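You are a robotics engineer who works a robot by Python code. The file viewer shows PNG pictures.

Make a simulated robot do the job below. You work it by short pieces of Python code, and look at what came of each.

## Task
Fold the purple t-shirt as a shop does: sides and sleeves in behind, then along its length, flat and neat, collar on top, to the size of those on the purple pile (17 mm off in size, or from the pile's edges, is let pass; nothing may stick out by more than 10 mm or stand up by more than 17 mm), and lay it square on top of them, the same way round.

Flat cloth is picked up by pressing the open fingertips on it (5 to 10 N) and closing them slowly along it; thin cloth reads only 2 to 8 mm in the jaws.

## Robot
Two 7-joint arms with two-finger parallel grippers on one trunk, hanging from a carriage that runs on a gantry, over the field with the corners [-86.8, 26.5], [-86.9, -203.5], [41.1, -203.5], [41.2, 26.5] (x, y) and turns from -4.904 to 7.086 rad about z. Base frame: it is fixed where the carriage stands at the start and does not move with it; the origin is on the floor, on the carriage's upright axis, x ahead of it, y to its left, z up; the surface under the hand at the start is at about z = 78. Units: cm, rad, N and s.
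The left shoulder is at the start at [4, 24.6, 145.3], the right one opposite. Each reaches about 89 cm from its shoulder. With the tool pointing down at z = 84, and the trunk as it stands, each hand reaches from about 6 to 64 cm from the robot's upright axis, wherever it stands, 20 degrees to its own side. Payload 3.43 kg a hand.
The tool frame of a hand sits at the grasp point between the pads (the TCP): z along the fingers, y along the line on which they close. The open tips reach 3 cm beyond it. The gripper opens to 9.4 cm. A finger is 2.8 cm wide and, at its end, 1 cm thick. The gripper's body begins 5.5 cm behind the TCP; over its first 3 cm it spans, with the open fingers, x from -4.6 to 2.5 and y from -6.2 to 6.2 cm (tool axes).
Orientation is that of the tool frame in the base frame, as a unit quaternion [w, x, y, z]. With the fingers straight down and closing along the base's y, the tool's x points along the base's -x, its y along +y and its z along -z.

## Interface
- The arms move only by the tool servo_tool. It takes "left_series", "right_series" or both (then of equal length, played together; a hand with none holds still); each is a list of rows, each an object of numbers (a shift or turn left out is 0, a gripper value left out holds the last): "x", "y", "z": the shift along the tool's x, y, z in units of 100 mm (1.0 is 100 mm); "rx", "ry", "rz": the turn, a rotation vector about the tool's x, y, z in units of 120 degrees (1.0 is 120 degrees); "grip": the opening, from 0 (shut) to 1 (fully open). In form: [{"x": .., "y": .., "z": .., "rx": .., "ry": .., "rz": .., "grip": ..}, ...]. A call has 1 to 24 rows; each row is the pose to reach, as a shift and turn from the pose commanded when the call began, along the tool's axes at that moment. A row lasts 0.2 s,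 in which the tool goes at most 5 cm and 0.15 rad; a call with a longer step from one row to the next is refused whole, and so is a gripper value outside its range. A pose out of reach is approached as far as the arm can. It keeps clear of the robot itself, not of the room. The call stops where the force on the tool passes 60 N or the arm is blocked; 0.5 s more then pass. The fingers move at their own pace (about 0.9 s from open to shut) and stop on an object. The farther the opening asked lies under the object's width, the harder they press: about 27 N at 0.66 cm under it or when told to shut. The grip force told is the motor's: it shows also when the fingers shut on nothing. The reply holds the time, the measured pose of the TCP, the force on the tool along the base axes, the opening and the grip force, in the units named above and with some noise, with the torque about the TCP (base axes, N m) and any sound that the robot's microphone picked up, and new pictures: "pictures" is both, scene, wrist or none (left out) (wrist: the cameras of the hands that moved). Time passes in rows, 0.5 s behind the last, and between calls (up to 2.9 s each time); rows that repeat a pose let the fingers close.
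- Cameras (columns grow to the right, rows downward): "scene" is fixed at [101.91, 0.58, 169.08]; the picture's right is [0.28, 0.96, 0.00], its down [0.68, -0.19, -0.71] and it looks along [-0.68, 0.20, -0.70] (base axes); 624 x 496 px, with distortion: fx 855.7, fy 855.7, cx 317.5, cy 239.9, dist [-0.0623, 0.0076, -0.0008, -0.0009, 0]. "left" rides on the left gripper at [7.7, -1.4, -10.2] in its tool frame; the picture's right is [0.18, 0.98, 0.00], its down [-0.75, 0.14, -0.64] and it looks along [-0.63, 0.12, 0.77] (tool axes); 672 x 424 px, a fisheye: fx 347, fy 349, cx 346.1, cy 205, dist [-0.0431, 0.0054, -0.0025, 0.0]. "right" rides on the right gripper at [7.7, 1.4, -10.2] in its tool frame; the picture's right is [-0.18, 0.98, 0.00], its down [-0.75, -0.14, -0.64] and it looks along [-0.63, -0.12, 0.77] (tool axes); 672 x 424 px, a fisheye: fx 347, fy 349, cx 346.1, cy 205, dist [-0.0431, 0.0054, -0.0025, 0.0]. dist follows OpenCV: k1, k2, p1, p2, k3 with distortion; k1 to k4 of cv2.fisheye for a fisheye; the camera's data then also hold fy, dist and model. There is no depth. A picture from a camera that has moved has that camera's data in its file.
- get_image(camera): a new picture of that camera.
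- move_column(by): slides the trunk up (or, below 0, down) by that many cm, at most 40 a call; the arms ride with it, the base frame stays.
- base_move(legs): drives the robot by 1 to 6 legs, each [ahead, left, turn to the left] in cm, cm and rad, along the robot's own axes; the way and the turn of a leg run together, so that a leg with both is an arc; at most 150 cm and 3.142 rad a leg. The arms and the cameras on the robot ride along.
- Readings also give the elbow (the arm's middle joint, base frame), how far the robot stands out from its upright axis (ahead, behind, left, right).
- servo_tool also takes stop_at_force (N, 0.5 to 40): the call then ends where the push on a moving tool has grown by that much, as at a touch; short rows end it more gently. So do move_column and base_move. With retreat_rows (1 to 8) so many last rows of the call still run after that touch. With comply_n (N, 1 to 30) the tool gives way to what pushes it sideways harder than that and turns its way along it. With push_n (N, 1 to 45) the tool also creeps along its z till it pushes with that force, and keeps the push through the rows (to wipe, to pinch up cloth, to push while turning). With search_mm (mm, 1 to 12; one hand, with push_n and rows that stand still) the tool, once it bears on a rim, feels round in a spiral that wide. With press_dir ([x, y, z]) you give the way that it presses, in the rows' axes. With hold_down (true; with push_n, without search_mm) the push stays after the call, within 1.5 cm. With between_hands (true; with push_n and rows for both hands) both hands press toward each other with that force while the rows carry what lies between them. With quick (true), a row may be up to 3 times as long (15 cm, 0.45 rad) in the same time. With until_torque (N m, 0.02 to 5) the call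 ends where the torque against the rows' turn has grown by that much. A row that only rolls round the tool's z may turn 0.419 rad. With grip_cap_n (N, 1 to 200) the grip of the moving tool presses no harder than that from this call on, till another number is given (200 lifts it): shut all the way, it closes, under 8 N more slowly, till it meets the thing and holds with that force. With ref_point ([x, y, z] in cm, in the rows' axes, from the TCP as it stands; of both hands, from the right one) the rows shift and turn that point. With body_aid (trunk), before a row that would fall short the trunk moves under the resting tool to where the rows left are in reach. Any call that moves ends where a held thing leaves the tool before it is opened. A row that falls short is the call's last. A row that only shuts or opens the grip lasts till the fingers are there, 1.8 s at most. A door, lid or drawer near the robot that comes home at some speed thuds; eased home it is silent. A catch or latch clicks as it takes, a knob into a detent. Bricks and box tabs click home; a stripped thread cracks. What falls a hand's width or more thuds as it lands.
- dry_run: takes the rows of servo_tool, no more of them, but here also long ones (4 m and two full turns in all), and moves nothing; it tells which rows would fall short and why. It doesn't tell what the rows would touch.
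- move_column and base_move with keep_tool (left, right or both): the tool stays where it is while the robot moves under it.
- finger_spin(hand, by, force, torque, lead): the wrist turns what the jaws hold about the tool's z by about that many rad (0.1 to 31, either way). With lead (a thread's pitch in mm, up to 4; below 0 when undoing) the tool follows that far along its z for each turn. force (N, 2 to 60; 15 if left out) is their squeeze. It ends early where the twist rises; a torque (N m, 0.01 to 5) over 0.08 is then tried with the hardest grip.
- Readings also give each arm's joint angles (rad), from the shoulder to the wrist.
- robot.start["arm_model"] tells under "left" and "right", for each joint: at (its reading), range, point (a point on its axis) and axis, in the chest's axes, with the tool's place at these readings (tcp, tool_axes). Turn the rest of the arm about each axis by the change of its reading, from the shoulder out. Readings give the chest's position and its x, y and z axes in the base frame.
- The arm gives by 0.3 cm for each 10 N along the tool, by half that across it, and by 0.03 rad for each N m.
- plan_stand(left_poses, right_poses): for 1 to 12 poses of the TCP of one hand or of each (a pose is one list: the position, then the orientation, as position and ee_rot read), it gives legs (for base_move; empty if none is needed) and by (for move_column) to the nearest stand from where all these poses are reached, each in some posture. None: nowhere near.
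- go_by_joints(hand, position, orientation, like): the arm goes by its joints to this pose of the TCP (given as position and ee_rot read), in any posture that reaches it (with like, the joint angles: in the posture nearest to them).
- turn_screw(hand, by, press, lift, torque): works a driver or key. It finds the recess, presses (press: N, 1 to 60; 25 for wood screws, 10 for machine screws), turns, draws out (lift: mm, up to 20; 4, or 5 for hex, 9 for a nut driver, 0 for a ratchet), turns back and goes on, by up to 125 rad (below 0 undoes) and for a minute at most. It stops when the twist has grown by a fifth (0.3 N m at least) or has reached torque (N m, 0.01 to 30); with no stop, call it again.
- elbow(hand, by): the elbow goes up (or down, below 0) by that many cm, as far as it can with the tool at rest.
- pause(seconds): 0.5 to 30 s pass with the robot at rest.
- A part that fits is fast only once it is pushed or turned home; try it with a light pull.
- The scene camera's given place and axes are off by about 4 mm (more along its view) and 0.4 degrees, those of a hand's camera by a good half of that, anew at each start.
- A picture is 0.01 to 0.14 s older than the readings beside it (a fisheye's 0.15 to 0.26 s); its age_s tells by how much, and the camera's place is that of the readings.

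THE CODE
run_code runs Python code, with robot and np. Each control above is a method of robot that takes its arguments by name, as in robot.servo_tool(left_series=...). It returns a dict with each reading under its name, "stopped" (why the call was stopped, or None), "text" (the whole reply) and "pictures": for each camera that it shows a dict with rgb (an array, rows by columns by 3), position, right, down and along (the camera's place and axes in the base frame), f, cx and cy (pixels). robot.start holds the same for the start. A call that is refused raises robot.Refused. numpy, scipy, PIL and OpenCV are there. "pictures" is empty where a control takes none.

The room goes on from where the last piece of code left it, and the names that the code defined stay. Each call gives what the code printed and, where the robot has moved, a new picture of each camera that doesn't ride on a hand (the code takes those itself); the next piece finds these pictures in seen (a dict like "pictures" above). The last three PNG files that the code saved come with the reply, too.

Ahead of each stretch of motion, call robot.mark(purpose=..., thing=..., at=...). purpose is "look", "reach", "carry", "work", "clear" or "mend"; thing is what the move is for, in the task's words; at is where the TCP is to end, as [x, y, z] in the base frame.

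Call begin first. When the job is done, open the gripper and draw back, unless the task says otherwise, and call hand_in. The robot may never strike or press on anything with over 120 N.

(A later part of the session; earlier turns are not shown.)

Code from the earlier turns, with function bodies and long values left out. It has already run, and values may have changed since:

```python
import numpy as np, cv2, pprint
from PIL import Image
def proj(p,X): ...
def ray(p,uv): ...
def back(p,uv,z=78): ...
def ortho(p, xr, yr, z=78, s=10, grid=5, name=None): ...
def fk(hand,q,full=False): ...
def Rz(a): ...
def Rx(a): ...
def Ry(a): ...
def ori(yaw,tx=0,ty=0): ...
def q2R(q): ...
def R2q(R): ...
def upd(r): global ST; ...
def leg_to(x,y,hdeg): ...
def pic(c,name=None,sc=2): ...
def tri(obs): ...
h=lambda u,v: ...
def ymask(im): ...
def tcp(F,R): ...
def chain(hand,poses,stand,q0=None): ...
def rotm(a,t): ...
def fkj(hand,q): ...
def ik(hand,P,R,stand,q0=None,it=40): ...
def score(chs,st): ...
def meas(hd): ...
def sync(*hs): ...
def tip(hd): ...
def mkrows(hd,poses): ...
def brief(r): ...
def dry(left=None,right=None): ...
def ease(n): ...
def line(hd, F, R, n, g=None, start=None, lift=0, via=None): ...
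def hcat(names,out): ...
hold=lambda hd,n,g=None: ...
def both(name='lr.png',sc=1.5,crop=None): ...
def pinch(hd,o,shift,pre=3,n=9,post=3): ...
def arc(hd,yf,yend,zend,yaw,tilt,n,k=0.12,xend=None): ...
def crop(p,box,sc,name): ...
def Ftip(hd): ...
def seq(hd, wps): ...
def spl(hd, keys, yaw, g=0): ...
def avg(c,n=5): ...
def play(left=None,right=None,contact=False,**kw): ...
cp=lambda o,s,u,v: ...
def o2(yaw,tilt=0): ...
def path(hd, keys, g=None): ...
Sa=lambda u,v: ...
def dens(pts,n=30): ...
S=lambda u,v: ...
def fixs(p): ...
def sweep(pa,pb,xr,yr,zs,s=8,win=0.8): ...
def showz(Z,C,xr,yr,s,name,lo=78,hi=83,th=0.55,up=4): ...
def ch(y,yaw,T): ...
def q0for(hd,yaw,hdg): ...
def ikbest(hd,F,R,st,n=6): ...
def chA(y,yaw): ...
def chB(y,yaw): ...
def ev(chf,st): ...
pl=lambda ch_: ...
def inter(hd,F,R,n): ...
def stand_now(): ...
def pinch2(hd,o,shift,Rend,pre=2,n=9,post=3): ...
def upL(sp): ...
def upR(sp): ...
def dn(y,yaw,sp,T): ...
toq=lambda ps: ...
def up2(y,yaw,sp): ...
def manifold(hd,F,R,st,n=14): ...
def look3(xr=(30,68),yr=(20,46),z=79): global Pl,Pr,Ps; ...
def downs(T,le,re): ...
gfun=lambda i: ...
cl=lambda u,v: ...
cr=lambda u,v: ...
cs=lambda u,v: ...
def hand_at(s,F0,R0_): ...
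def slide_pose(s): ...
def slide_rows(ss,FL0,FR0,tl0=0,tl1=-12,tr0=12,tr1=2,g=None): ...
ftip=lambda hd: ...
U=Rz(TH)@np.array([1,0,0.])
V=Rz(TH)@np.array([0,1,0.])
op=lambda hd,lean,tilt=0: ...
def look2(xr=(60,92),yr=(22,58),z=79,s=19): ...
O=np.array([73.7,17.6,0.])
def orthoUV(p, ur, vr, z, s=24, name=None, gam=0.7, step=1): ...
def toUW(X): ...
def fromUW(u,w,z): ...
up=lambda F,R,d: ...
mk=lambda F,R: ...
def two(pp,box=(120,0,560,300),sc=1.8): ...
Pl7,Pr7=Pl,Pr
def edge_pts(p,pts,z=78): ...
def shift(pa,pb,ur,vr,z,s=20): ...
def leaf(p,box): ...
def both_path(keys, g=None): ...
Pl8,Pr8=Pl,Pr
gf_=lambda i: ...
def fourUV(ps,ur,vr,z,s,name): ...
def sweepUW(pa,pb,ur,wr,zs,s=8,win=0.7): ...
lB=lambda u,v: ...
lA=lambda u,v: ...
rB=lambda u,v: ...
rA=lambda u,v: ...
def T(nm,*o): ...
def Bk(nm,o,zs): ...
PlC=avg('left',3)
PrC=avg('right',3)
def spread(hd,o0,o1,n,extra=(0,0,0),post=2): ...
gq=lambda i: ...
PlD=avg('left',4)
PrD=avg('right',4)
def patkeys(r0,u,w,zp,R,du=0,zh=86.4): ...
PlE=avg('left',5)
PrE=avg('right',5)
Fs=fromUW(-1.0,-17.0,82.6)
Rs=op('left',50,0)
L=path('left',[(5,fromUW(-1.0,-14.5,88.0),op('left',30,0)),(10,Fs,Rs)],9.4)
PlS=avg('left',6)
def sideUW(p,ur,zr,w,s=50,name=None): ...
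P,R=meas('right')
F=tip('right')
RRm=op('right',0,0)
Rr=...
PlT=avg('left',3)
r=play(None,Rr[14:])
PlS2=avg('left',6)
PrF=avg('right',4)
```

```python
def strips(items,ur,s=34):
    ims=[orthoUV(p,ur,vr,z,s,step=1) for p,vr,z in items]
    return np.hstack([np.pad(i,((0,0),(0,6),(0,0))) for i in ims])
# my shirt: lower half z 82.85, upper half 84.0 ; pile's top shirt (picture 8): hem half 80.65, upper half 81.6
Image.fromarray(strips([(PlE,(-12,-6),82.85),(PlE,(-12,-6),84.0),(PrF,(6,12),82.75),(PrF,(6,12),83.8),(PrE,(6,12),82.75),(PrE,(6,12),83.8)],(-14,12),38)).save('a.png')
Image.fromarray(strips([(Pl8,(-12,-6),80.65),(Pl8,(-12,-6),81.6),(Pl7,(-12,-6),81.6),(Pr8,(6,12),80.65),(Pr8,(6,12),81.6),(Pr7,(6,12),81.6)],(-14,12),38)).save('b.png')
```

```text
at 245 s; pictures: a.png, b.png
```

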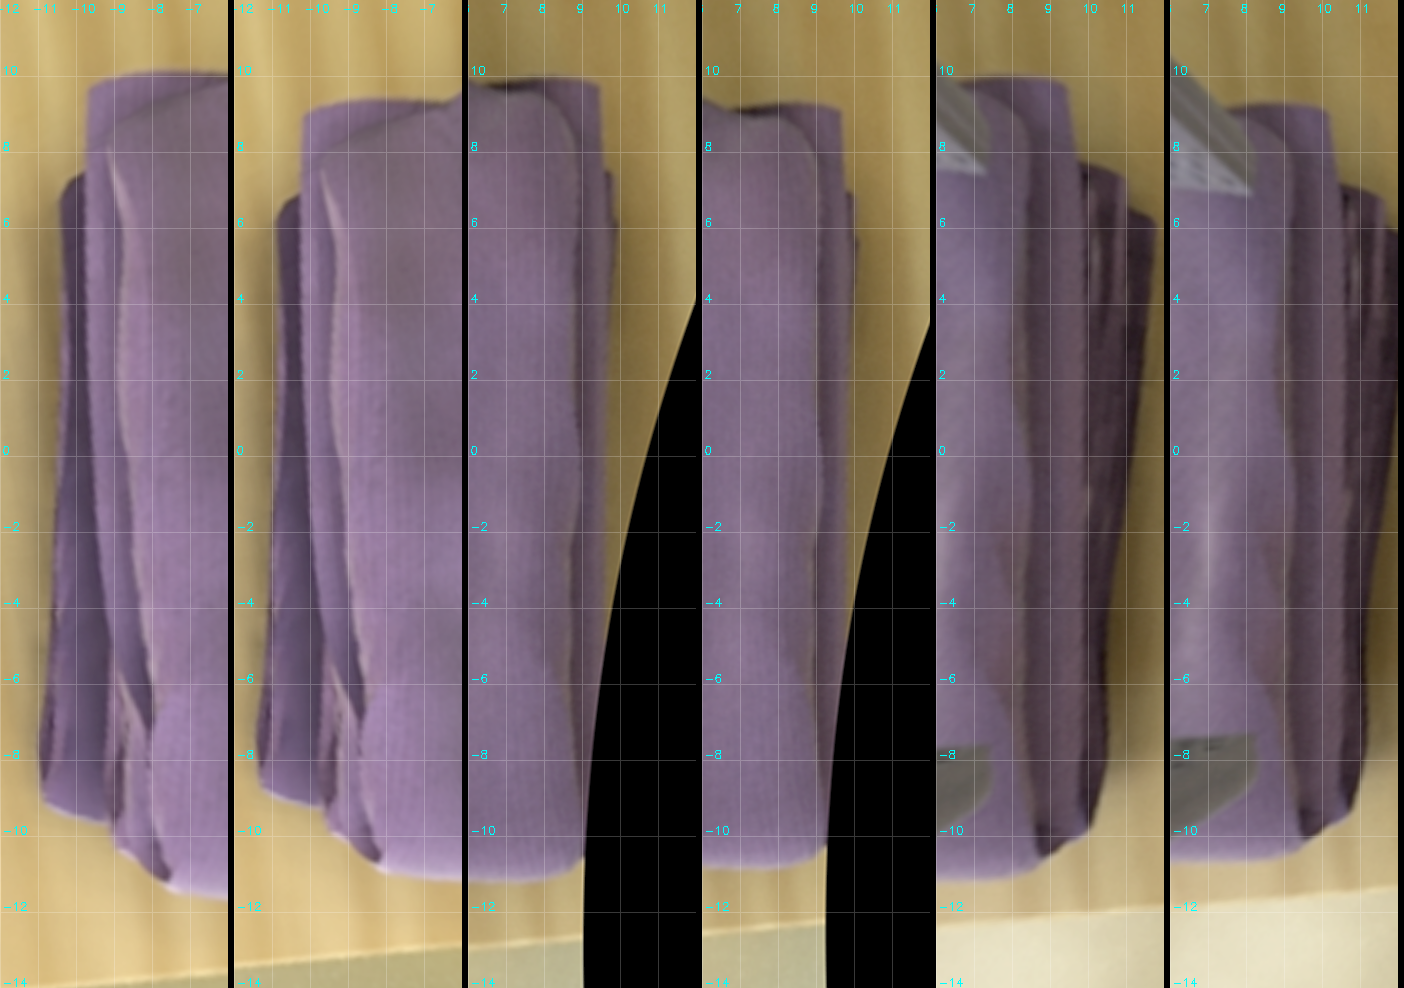

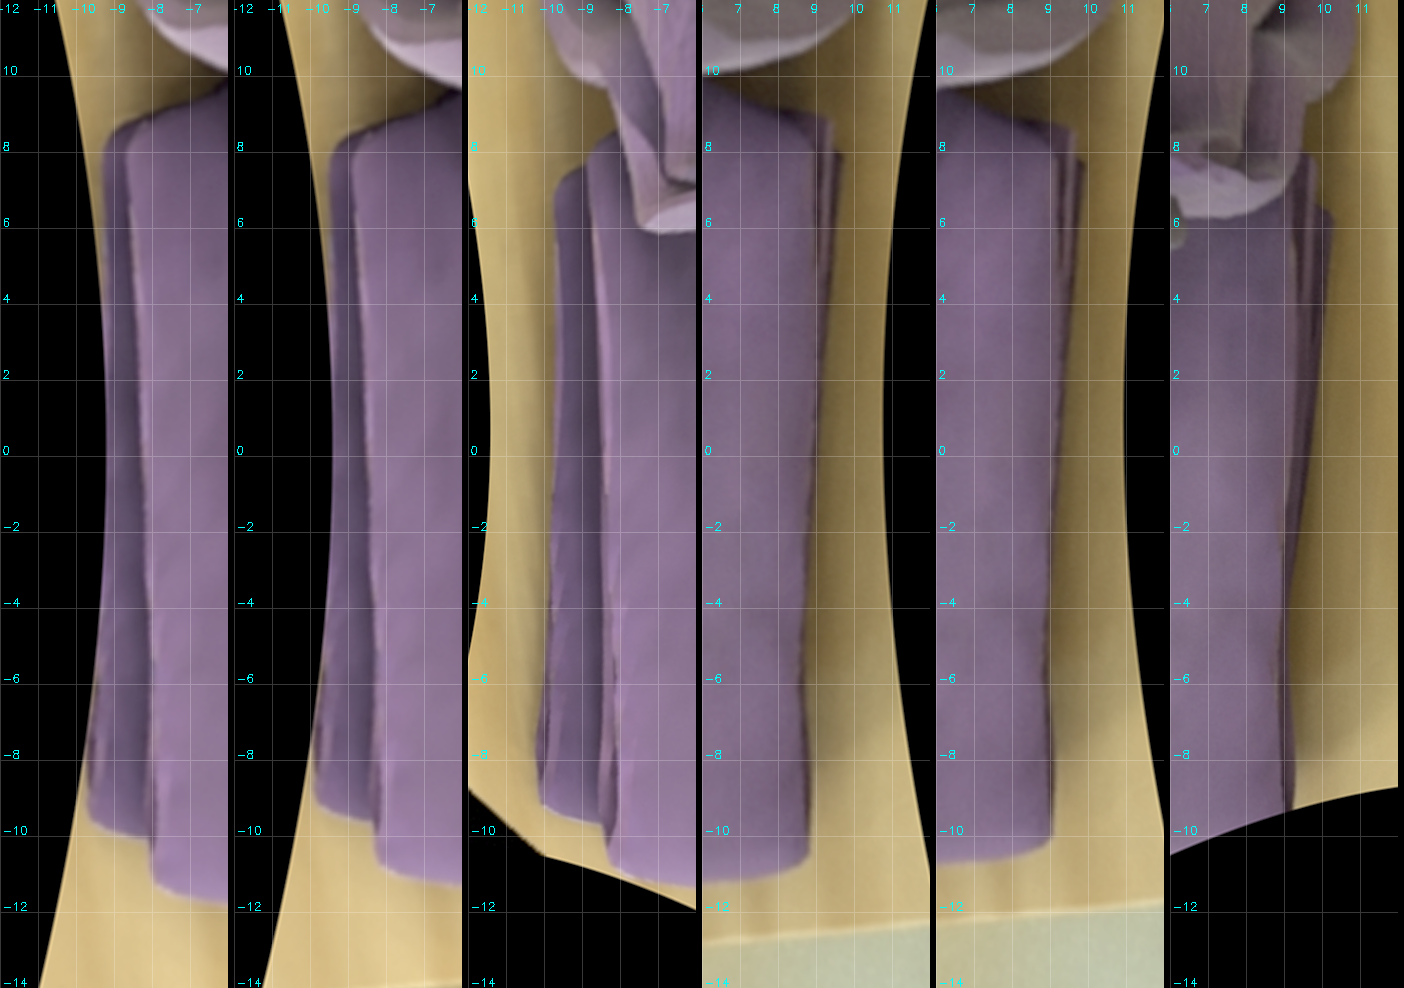

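```python
Image.fromarray(np.vstack([orthoUV(p,(6,12),(-11,11),82.8,64,gam=0.5) for p in(PlD,PrD)])).save('a.png')
Image.fromarray(np.hstack([orthoUV(p,(-3,12),(-11,11),82.8,34,gam=0.5) for p in(PlC,PrC)])).save('b.png')
```

```text
at 245 s; pictures: a.png, b.png
```

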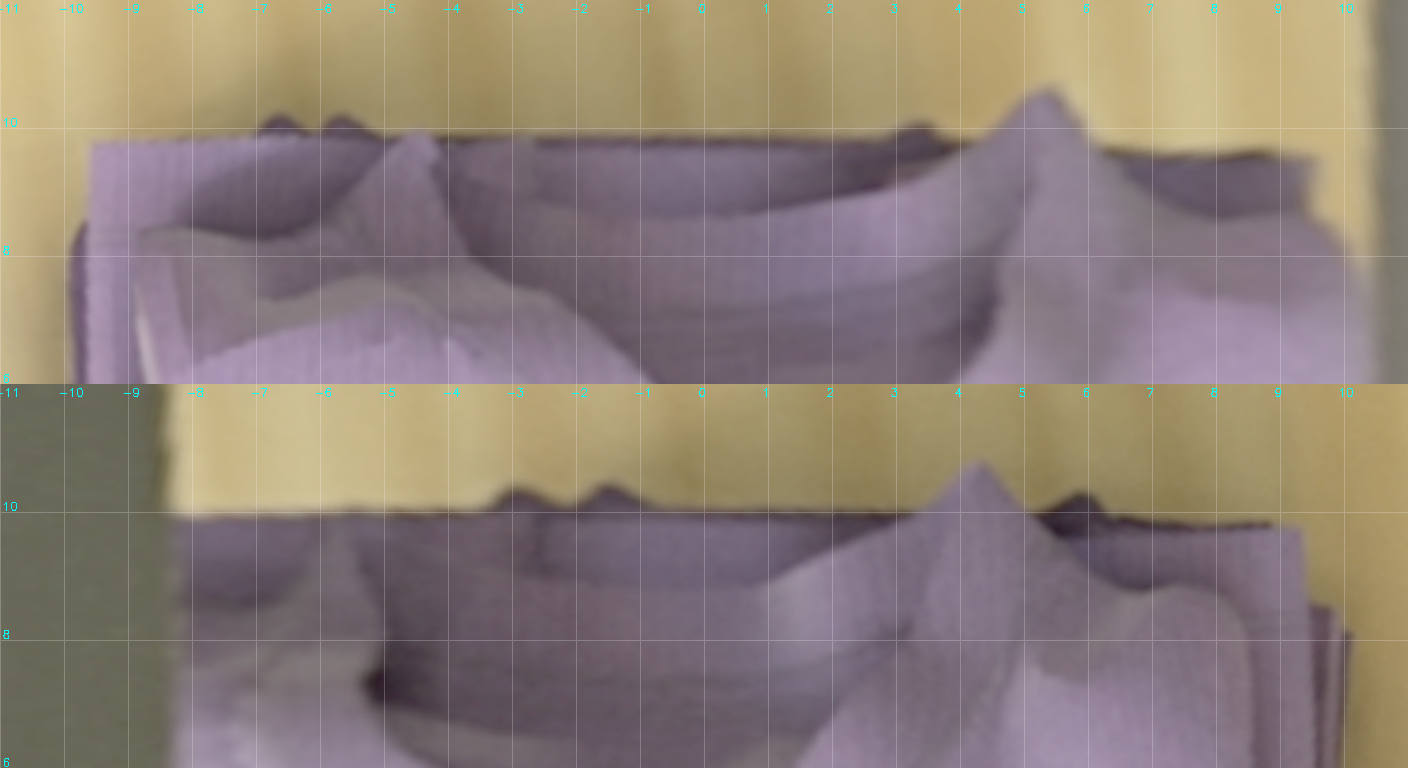

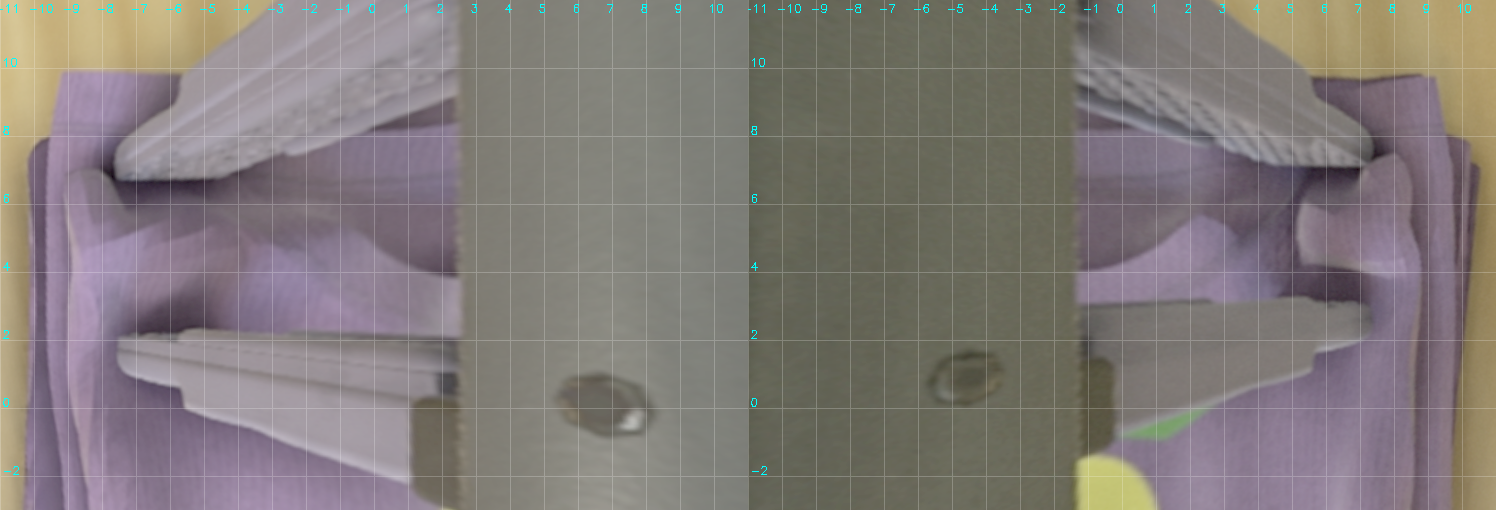

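```python
RsL=op('left',48,0); RsR=op('right',35,0)
uc=3.3
L=path('left',[(12,fromUW(uc,-11.9,81.9),RsL)],6.5)
Rr=path('right',[(6,fromUW(1.5,11.5,88.0),op('right',20,0)),(12,fromUW(uc+0.3,12.0,82.05),RsR)],6.5)
dry(L+[mk(fromUW(uc,-9.4,81.9),RsL)],Rr+[mk(fromUW(uc+0.3,9.75,82.05),RsR)])
print(ikbest('right',fromUW(uc+0.3,12.0,82.05),RsR,stand_now())[2].round(1))
```

```text
every row is in reach
[[ 57.3 -17.5 142.9]
 [ 63.6 -21.1 142.9]
 [ 67.1 -16.1 134.8]
 [ 77.9  -3.7 117.5]
 [ 95.9  11.6 101.6]
 [ 98.5  18.8 100.1]
 [ 95.4  19.1  95.6]]
at 245 s; pictures: scene
```

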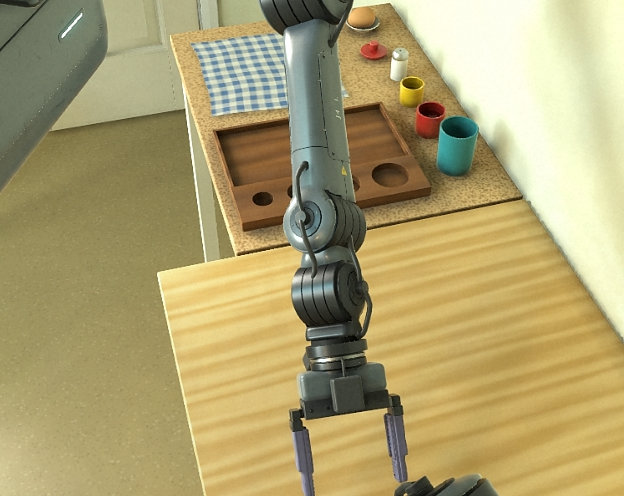

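```python
robot.mark(purpose='reach',thing='purple t-shirt',at=list(tcp(fromUW(uc,-11.9,81.9),RsL)))
r=play(L,Rr)
PlG=avg('left',4); PrG=avg('right',4); print(toUW(PlG['position']),toUW(PrG['position']),toUW(tip('left')),toUW(tip('right')))
Image.fromarray(np.vstack([sideUW(PlG,(-13,15),(78,88),-9.4,50),sideUW(PrG,(-13,15),(78,88),9.3,50)])).save('a.png')
Image.fromarray(two((PlG,PrG),(100,40,580,290),1.65)[::-1,::-1]).save('lr.png')
```

```text
t 247.5 stopped None
  left tip [62.28 22.04 81.89] z-axis [ 0.74 -0.07 -0.67] F [-1.0, 0.5, -1.8] w 6.48 gf 0.1 q [0.621, 0.55, -1.62, 1.466, -0.094, -0.169, 0.759]
  right tip [86.05 20.05 82.03] z-axis [-0.57  0.05 -0.82] F [-1.8, -0.5, -1.4] w 6.5 gf 0.1 q [1.033, 0.218, -2.199, 0.284, -0.771, 1.052, 0.005]
  > left joints allow a turn about the tool's z of: [4.363, -3.491]
  > right joints allow a turn about the tool's z of: [2.967, -3.665]
  > stops so far: 1
[  1.82 -26.83  85.12] [ 2.19 25.92 88.55] [  3.33 -11.79  81.89] [ 3.63 12.06 82.03]
at 247 s; pictures: scene, a.png, lr.png
```

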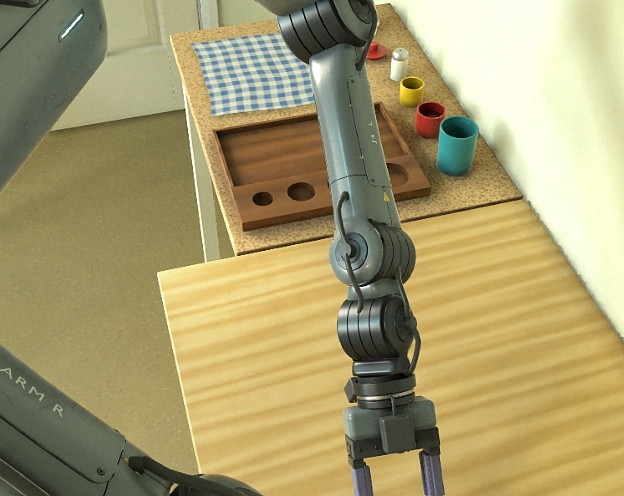

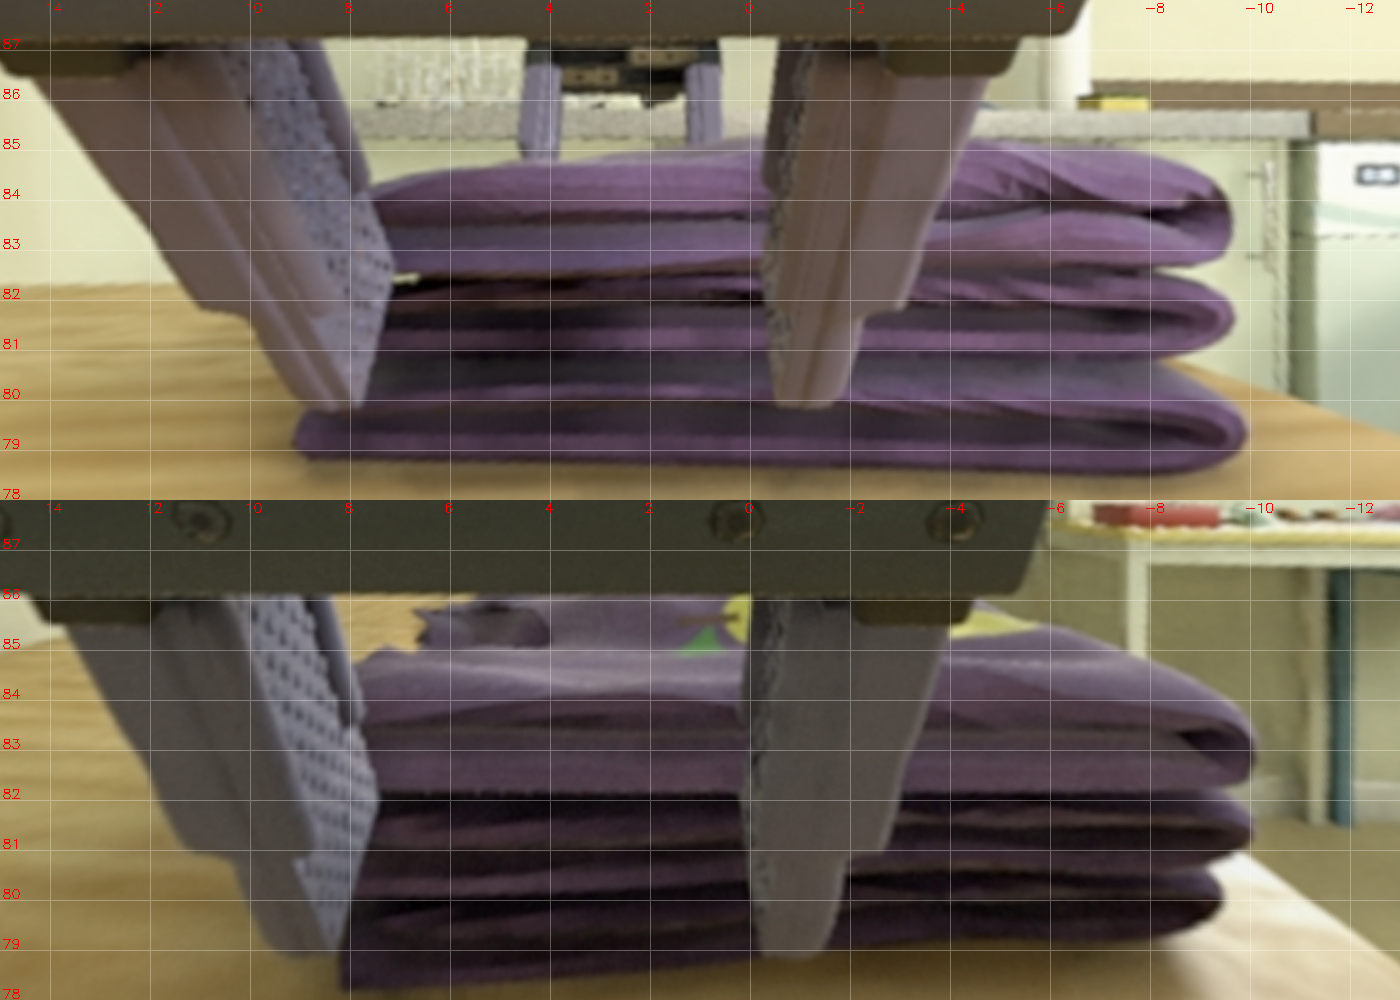

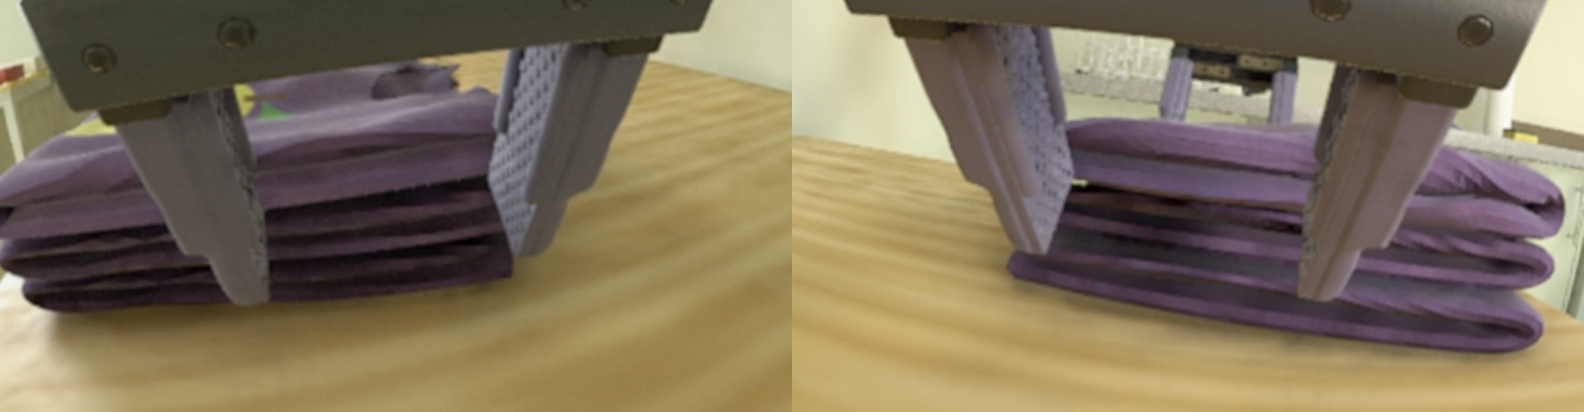

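```python
robot.mark(purpose='work',thing='purple t-shirt',at=list(tcp(fromUW(uc,-9.5,82.0),RsL)))
r=play(line('left',fromUW(uc,-9.5,82.0),RsL,8,6.5),line('right',fromUW(uc+0.3,9.8,82.05),RsR,8,6.5),stop_at_force=8)
PlH=avg('left',4); PrH=avg('right',4); print(toUW(tip('left')),toUW(tip('right')))
Image.fromarray(np.vstack([two((PlG,PrG),(100,40,580,290),1.65)[::-1,::-1],two((PlH,PrH),(100,40,580,290),1.65)[::-1,::-1]])).save('lr.png')
Image.fromarray(np.vstack([sideUW(PlG,(-13,15),(80,87),-4,50),sideUW(PlH,(-13,15),(80,87),-4,50)])).save('a.png')
```

```text
t 249.6 stopped None
  left tip [64.49 21.74 81.97] z-axis [ 0.74 -0.07 -0.67] F [-0.7, -0.5, 0.0] w 6.48 gf 0.1 q [0.625, 0.494, -1.607, 1.421, -0.105, -0.171, 0.764]
  right tip [83.76 20.18 82.  ] z-axis [-0.57  0.06 -0.82] F [1.0, -0.1, -1.6] w 6.5 gf 0.1 q [1.054, 0.286, -2.047, 0.454, -0.853, 0.88, -0.047]
  > left joints allow a turn about the tool's z of: [4.363, -3.491]
  > right joints allow a turn about the tool's z of: [3.142, -3.665]
  > stops so far: 1
[ 3.24 -9.57 81.97] [ 3.53  9.77 82.  ]
at 250 s; pictures: scene, lr.png, a.png
```

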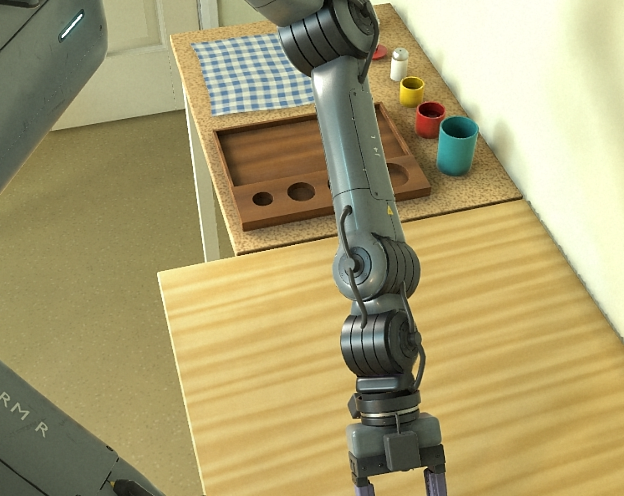

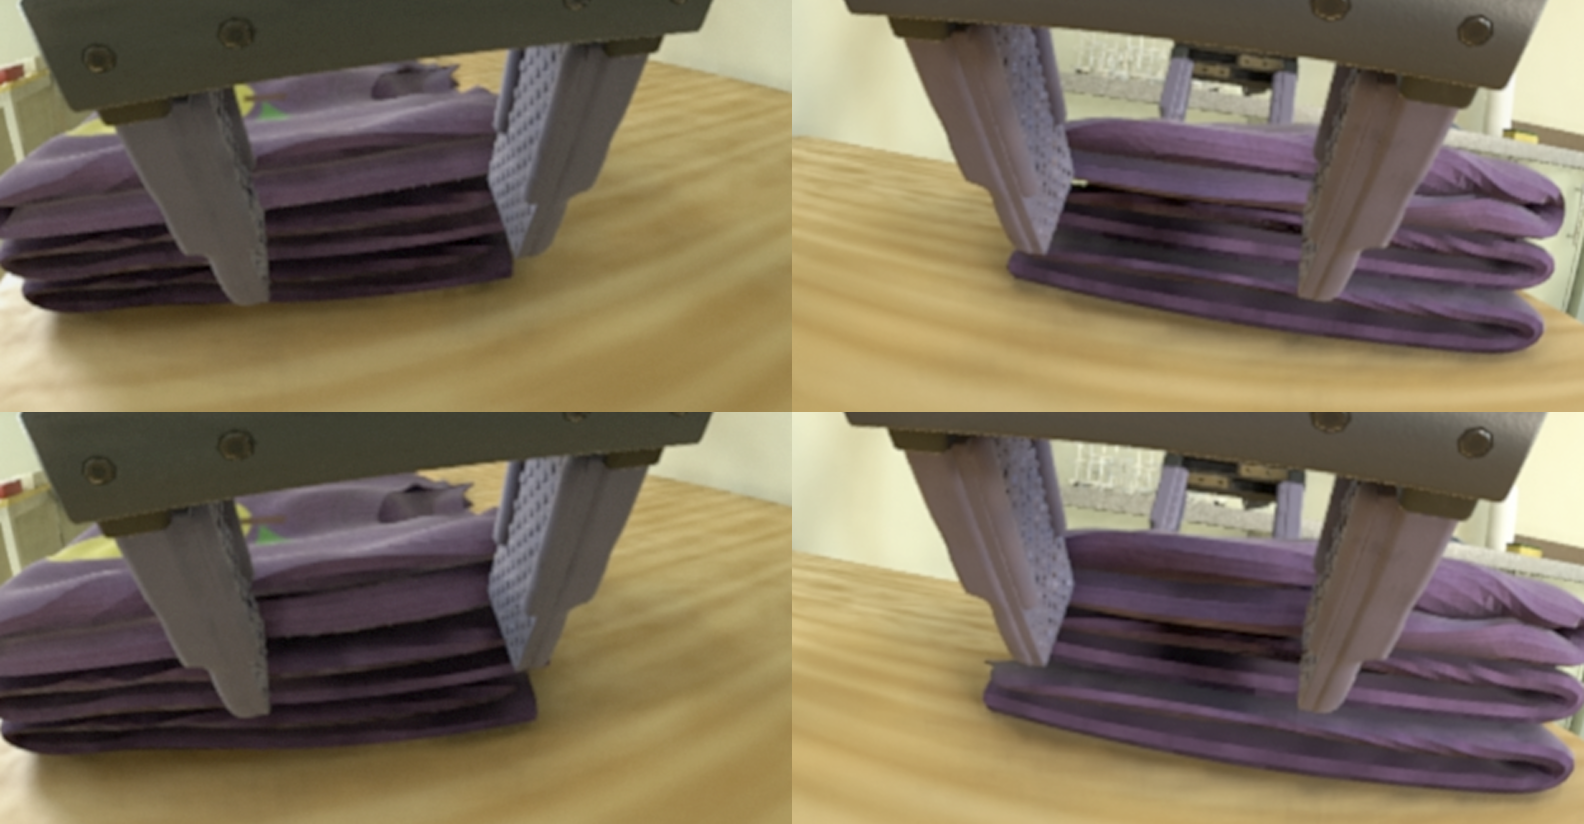

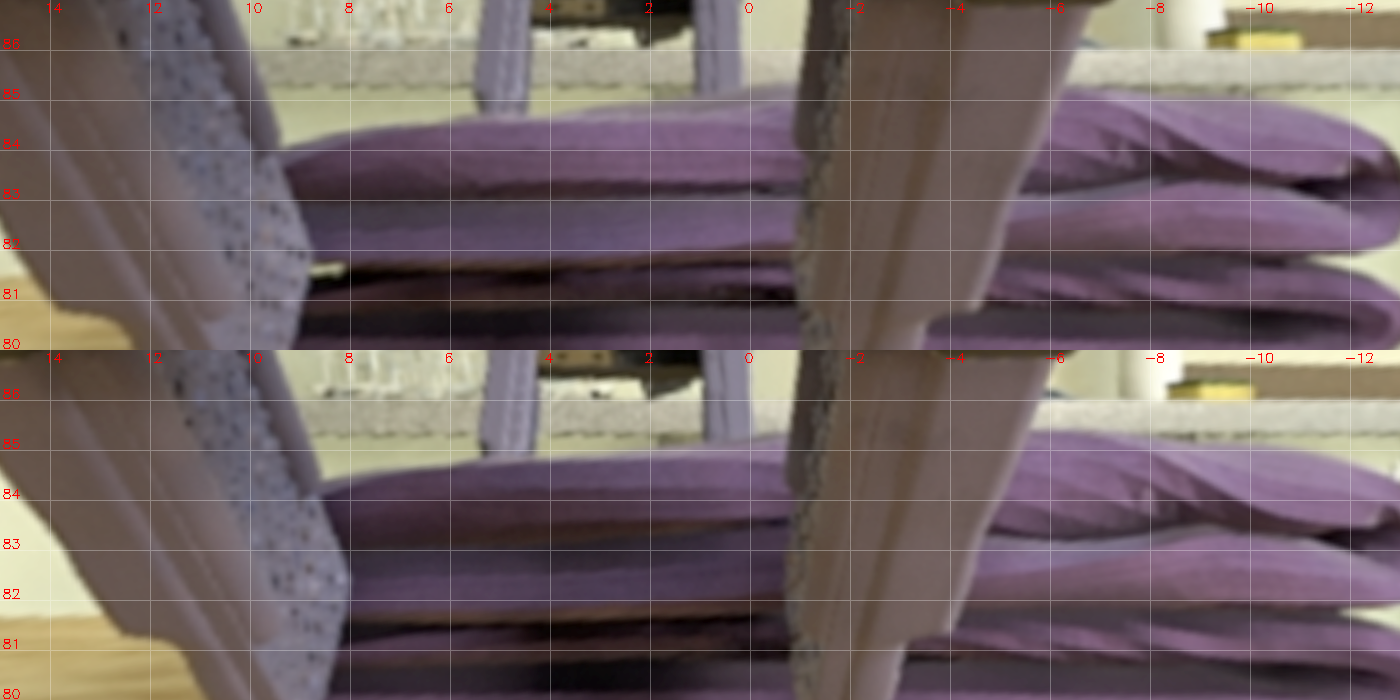

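```python
robot.mark(purpose='clear',thing='purple t-shirt',at=list(fromUW(1,-6.5,95)))
r=play(line('left',fromUW(uc,-12.0,82.2),RsL,5,6.5),line('right',fromUW(uc+0.3,12.0,82.3),RsR,5,6.5))
PlI=avg('left',4); PrI=avg('right',4)
L=path('left',[(5,fromUW(2.5,-12.0,87.5),op('left',30,0)),(12,fromUW(0.5,-7.0,93.0),op('left',3,0))],9.4)
Rr=path('right',[(5,fromUW(2.5,11.8,87.5),op('right',22,0)),(12,fromUW(0.5,7.0,93.0),op('right',3,0))],9.4)
dry(L,Rr)
r=play(L,Rr)
PlJ=avg('left',5); PrJ=avg('right',5); print(toUW(PlJ['position']),toUW(PrJ['position']))
Image.fromarray(np.vstack([sideUW(PlG,(-13,15),(80,87),-4,50),sideUW(PlI,(-13,15),(80,87),-4,50)])).save('a.png')
Image.fromarray(strips([(PlJ,(-12,-6),82.85),(PlJ,(-12,-6),84.0),(PrJ,(6,12),82.75),(PrJ,(6,12),83.8)],(-14,12),38)).save('b.png')
Image.fromarray(np.hstack([orthoUV(p,(-15,15),(-13,13),84.0,28) for p in(PlJ,PrJ)])).save('c.png')
```

```text
t 251.0 stopped None
  left tip [62.06 22.04 82.18] z-axis [ 0.74 -0.08 -0.67] F [0.0, -0.1, 0.2] w 6.48 gf 0.0 q [0.616, 0.56, -1.609, 1.475, -0.101, -0.157, 0.749]
  right tip [85.99 20.06 82.31] z-axis [-0.57  0.05 -0.82] F [-1.4, -0.7, -1.4] w 6.5 gf 0.1 q [1.058, 0.255, -2.175, 0.363, -0.773, 1.005, 0.012]
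  > left joints allow a turn about the tool's z of: [4.363, -3.491]
  > right joints allow a turn about the tool's z of: [2.967, -3.665]
  > stops so far: 1
every row is in reach
t 254.0 stopped None
  left tip [66.85 18.77 93.  ] z-axis [ 0.05 -0.   -1.  ] F [0.7, 0.3, -0.5] w 9.38 gf 0.0 q [1.1, 0.0, -1.606, 1.314, -1.356, -0.454, 1.691]
  right tip [80.8  17.39 92.99] z-axis [-0.06  0.01 -1.  ] F [-0.3, 0.1, -2.2] w 9.4 gf 0.1 q [1.25, 0.66, -1.749, 1.58, -1.166, -0.206, 0.45]
  > left joints allow a turn about the tool's z of: [5.236, -1.396]
  > right joints allow a turn about the tool's z of: [2.618, -3.665]
  > stops so far: 1
[ -0.97 -15.35 105.83] [ -0.96  15.52 105.79]
at 254 s; pictures: scene, a.png, b.png, c.png
```

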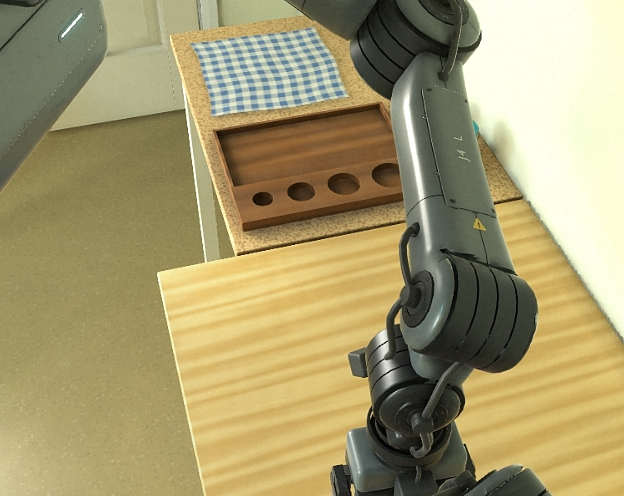

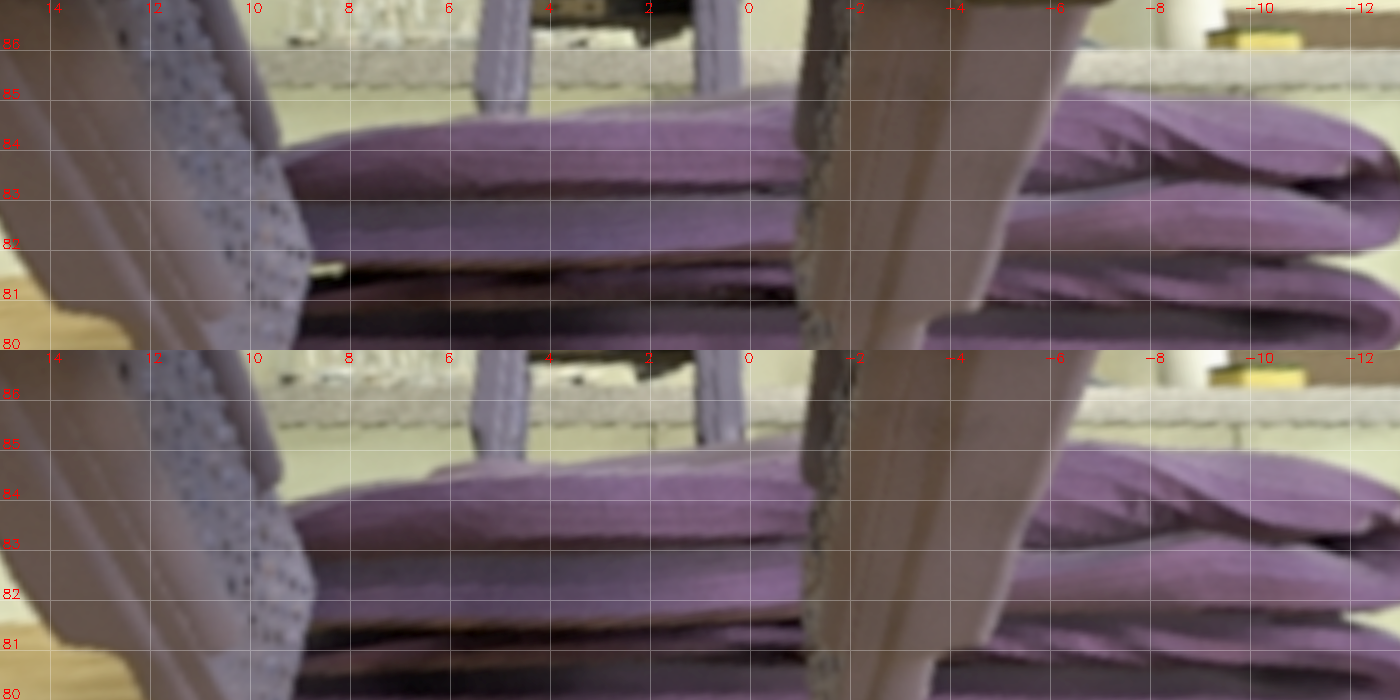

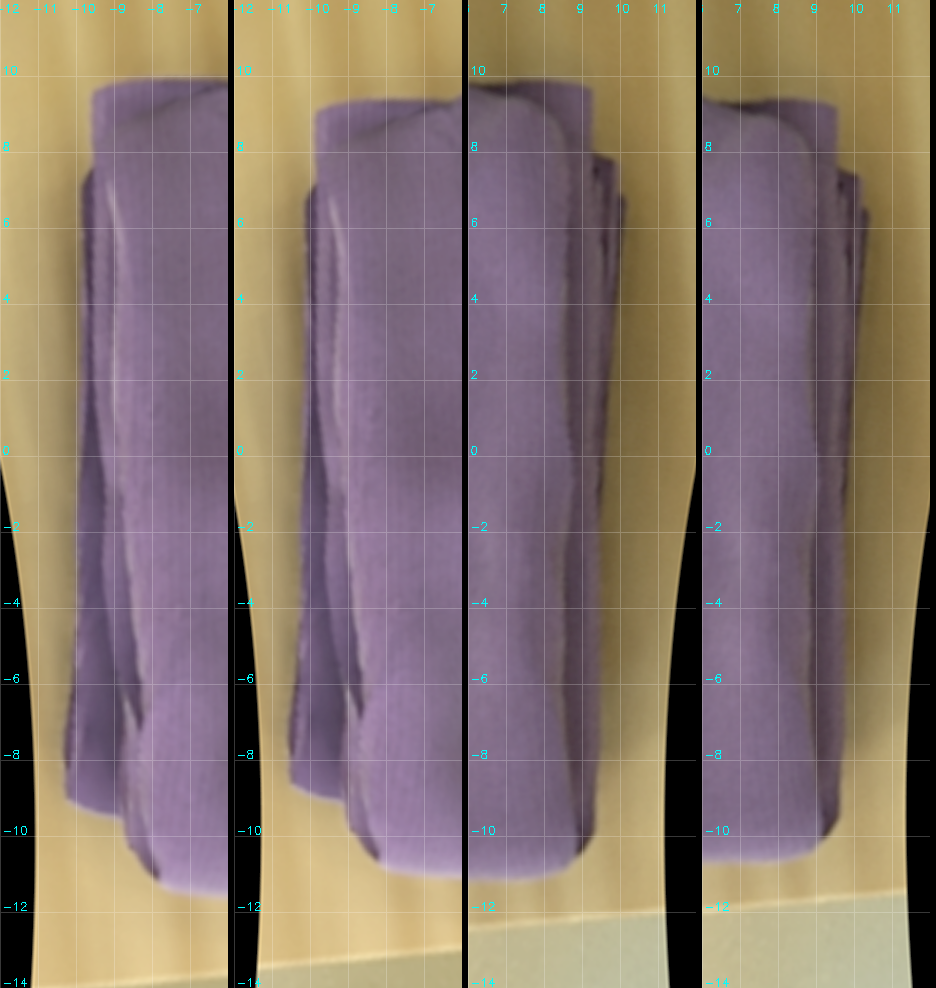

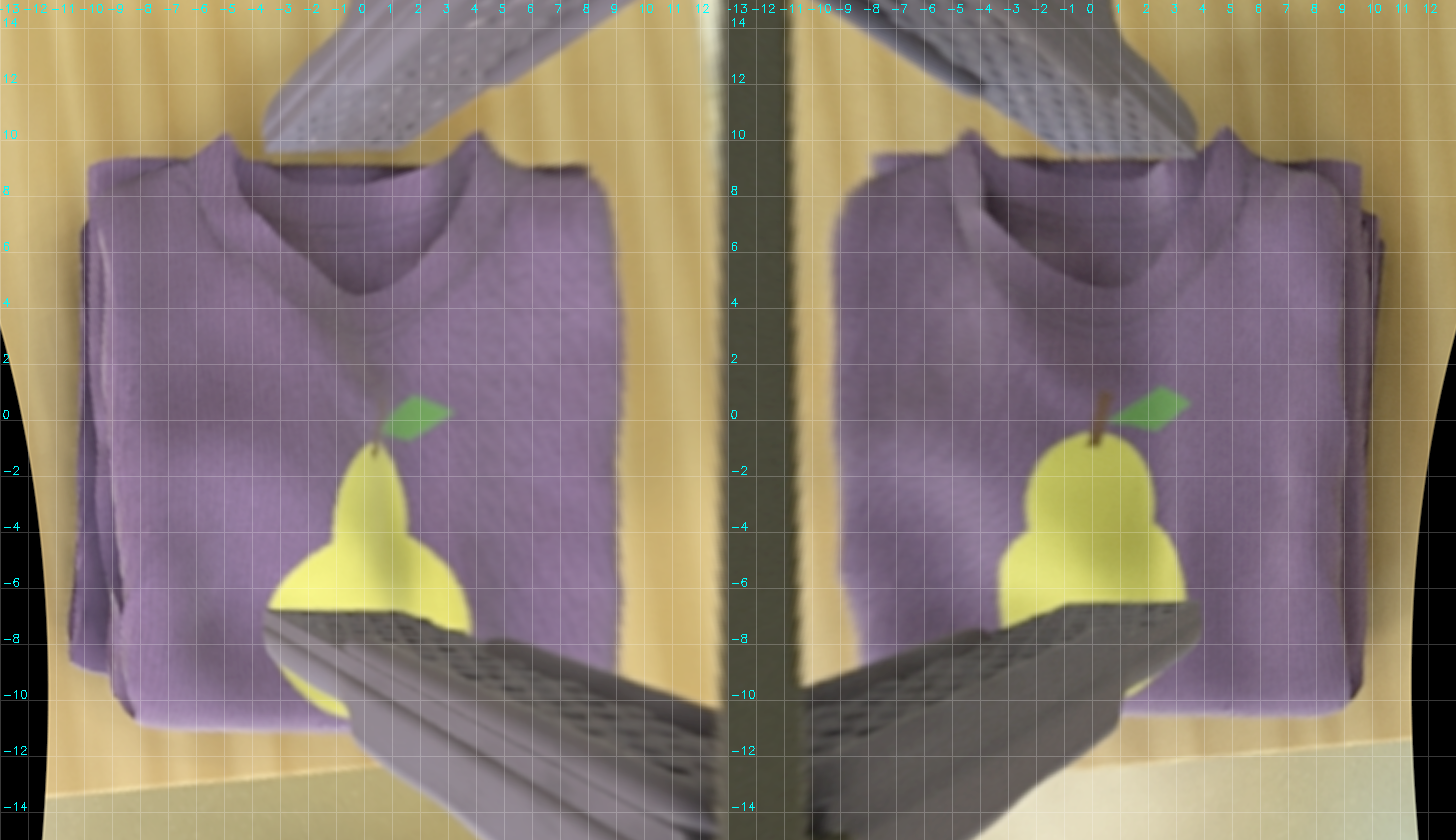

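```python
FLe=fromUW(-3,-16,100); FRe=fromUW(-6,12,100)
robot.mark(purpose='clear',thing='purple t-shirt',at=list(FLe+[0,0,3]))
L=path('left',[(8,FLe,op('left',12,0))],9.4); Rr=path('right',[(8,FRe,op('right',8,0))],9.4)
dry(L,Rr)
r=play(L,Rr); print(r['left_elbow'])
Pl=avg('left',4); Pr=avg('right',4); Ps=avg('scene',2)
Image.fromarray(two((Pl,Pr),(180,20,520,290),2.3)).save('lr.png')
s0=robot.start['pictures'].get('scene') if robot.start.get('pictures') else None
if s0 is not None: Image.fromarray(np.hstack([s0['rgb'],Ps['rgb']])).save('a.png')
```

```text
every row is in reach
t 256.1 stopped None
  left tip [ 57.49  16.11 100.04] z-axis [ 0.21 -0.02 -0.98] F [1.2, 0.5, -1.0] w 9.38 gf 0.0 q [1.318, 0.33, -1.777, 2.025, -1.218, -0.449, 2.049]
  right tip [ 85.03  10.49 100.02] z-axis [-0.13  0.01 -0.99] F [-0.1, -0.2, 0.1] w 9.4 gf 0.0 q [1.335, 0.967, -1.686, 1.833, -1.251, -0.084, 0.412]
  > left joints allow a turn about the tool's z of: [5.411, -1.047]
  > right joints allow a turn about the tool's z of: [2.618, -3.491]
  > stops so far: 1
[30.0, 35.1, 133.9]
at 256 s; pictures: scene, lr.png, a.png
```

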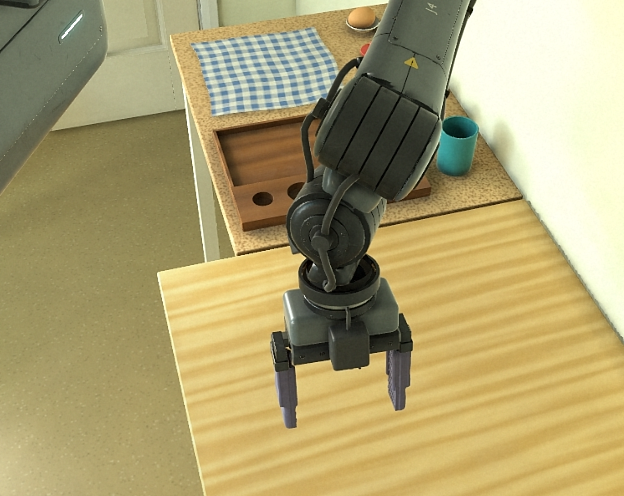

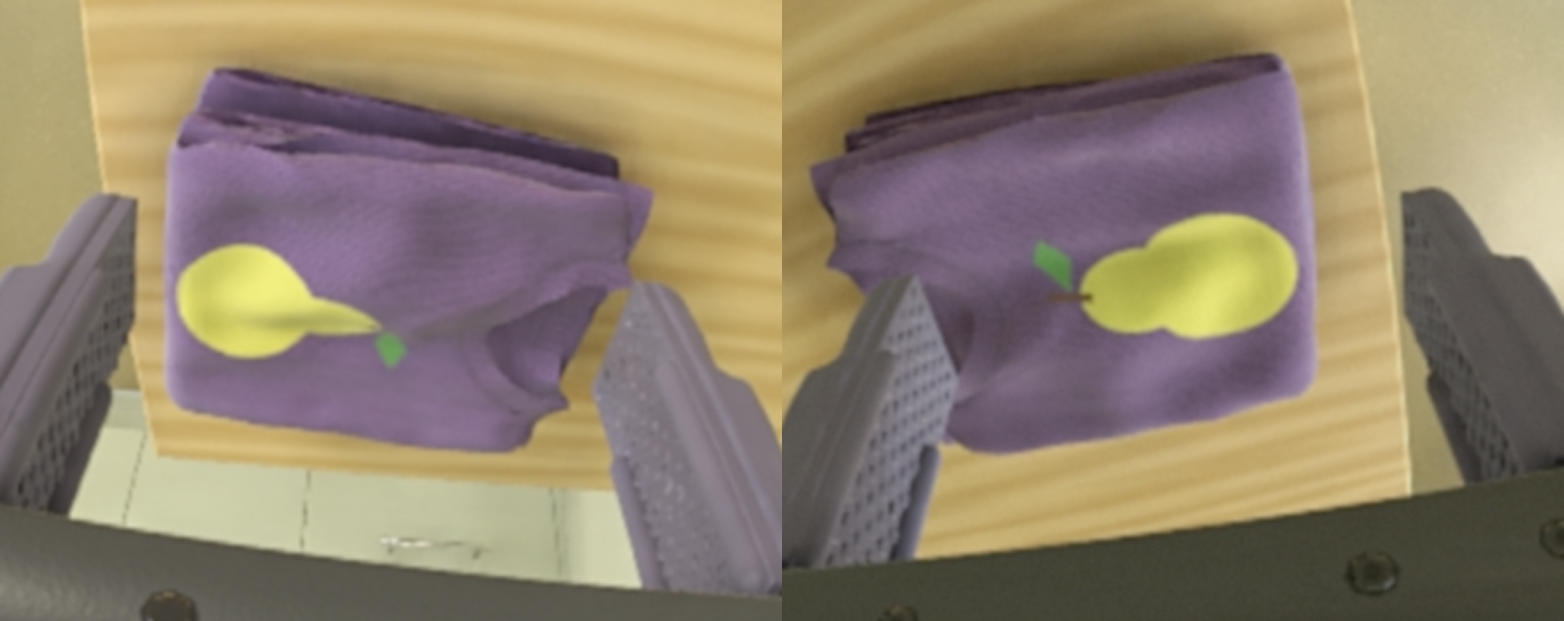

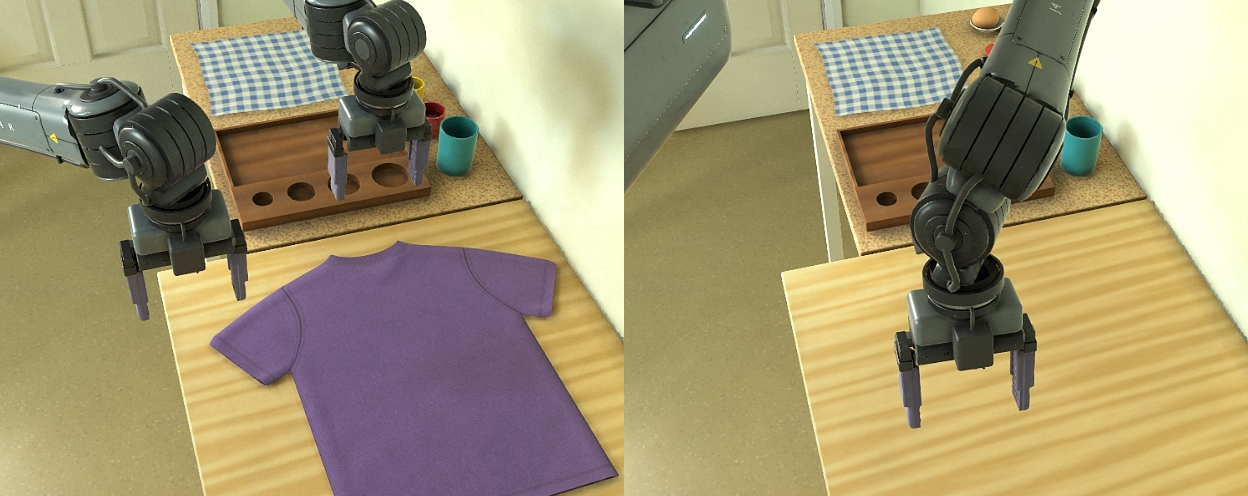

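Request:
hand_in()

```text
Handed in.
```

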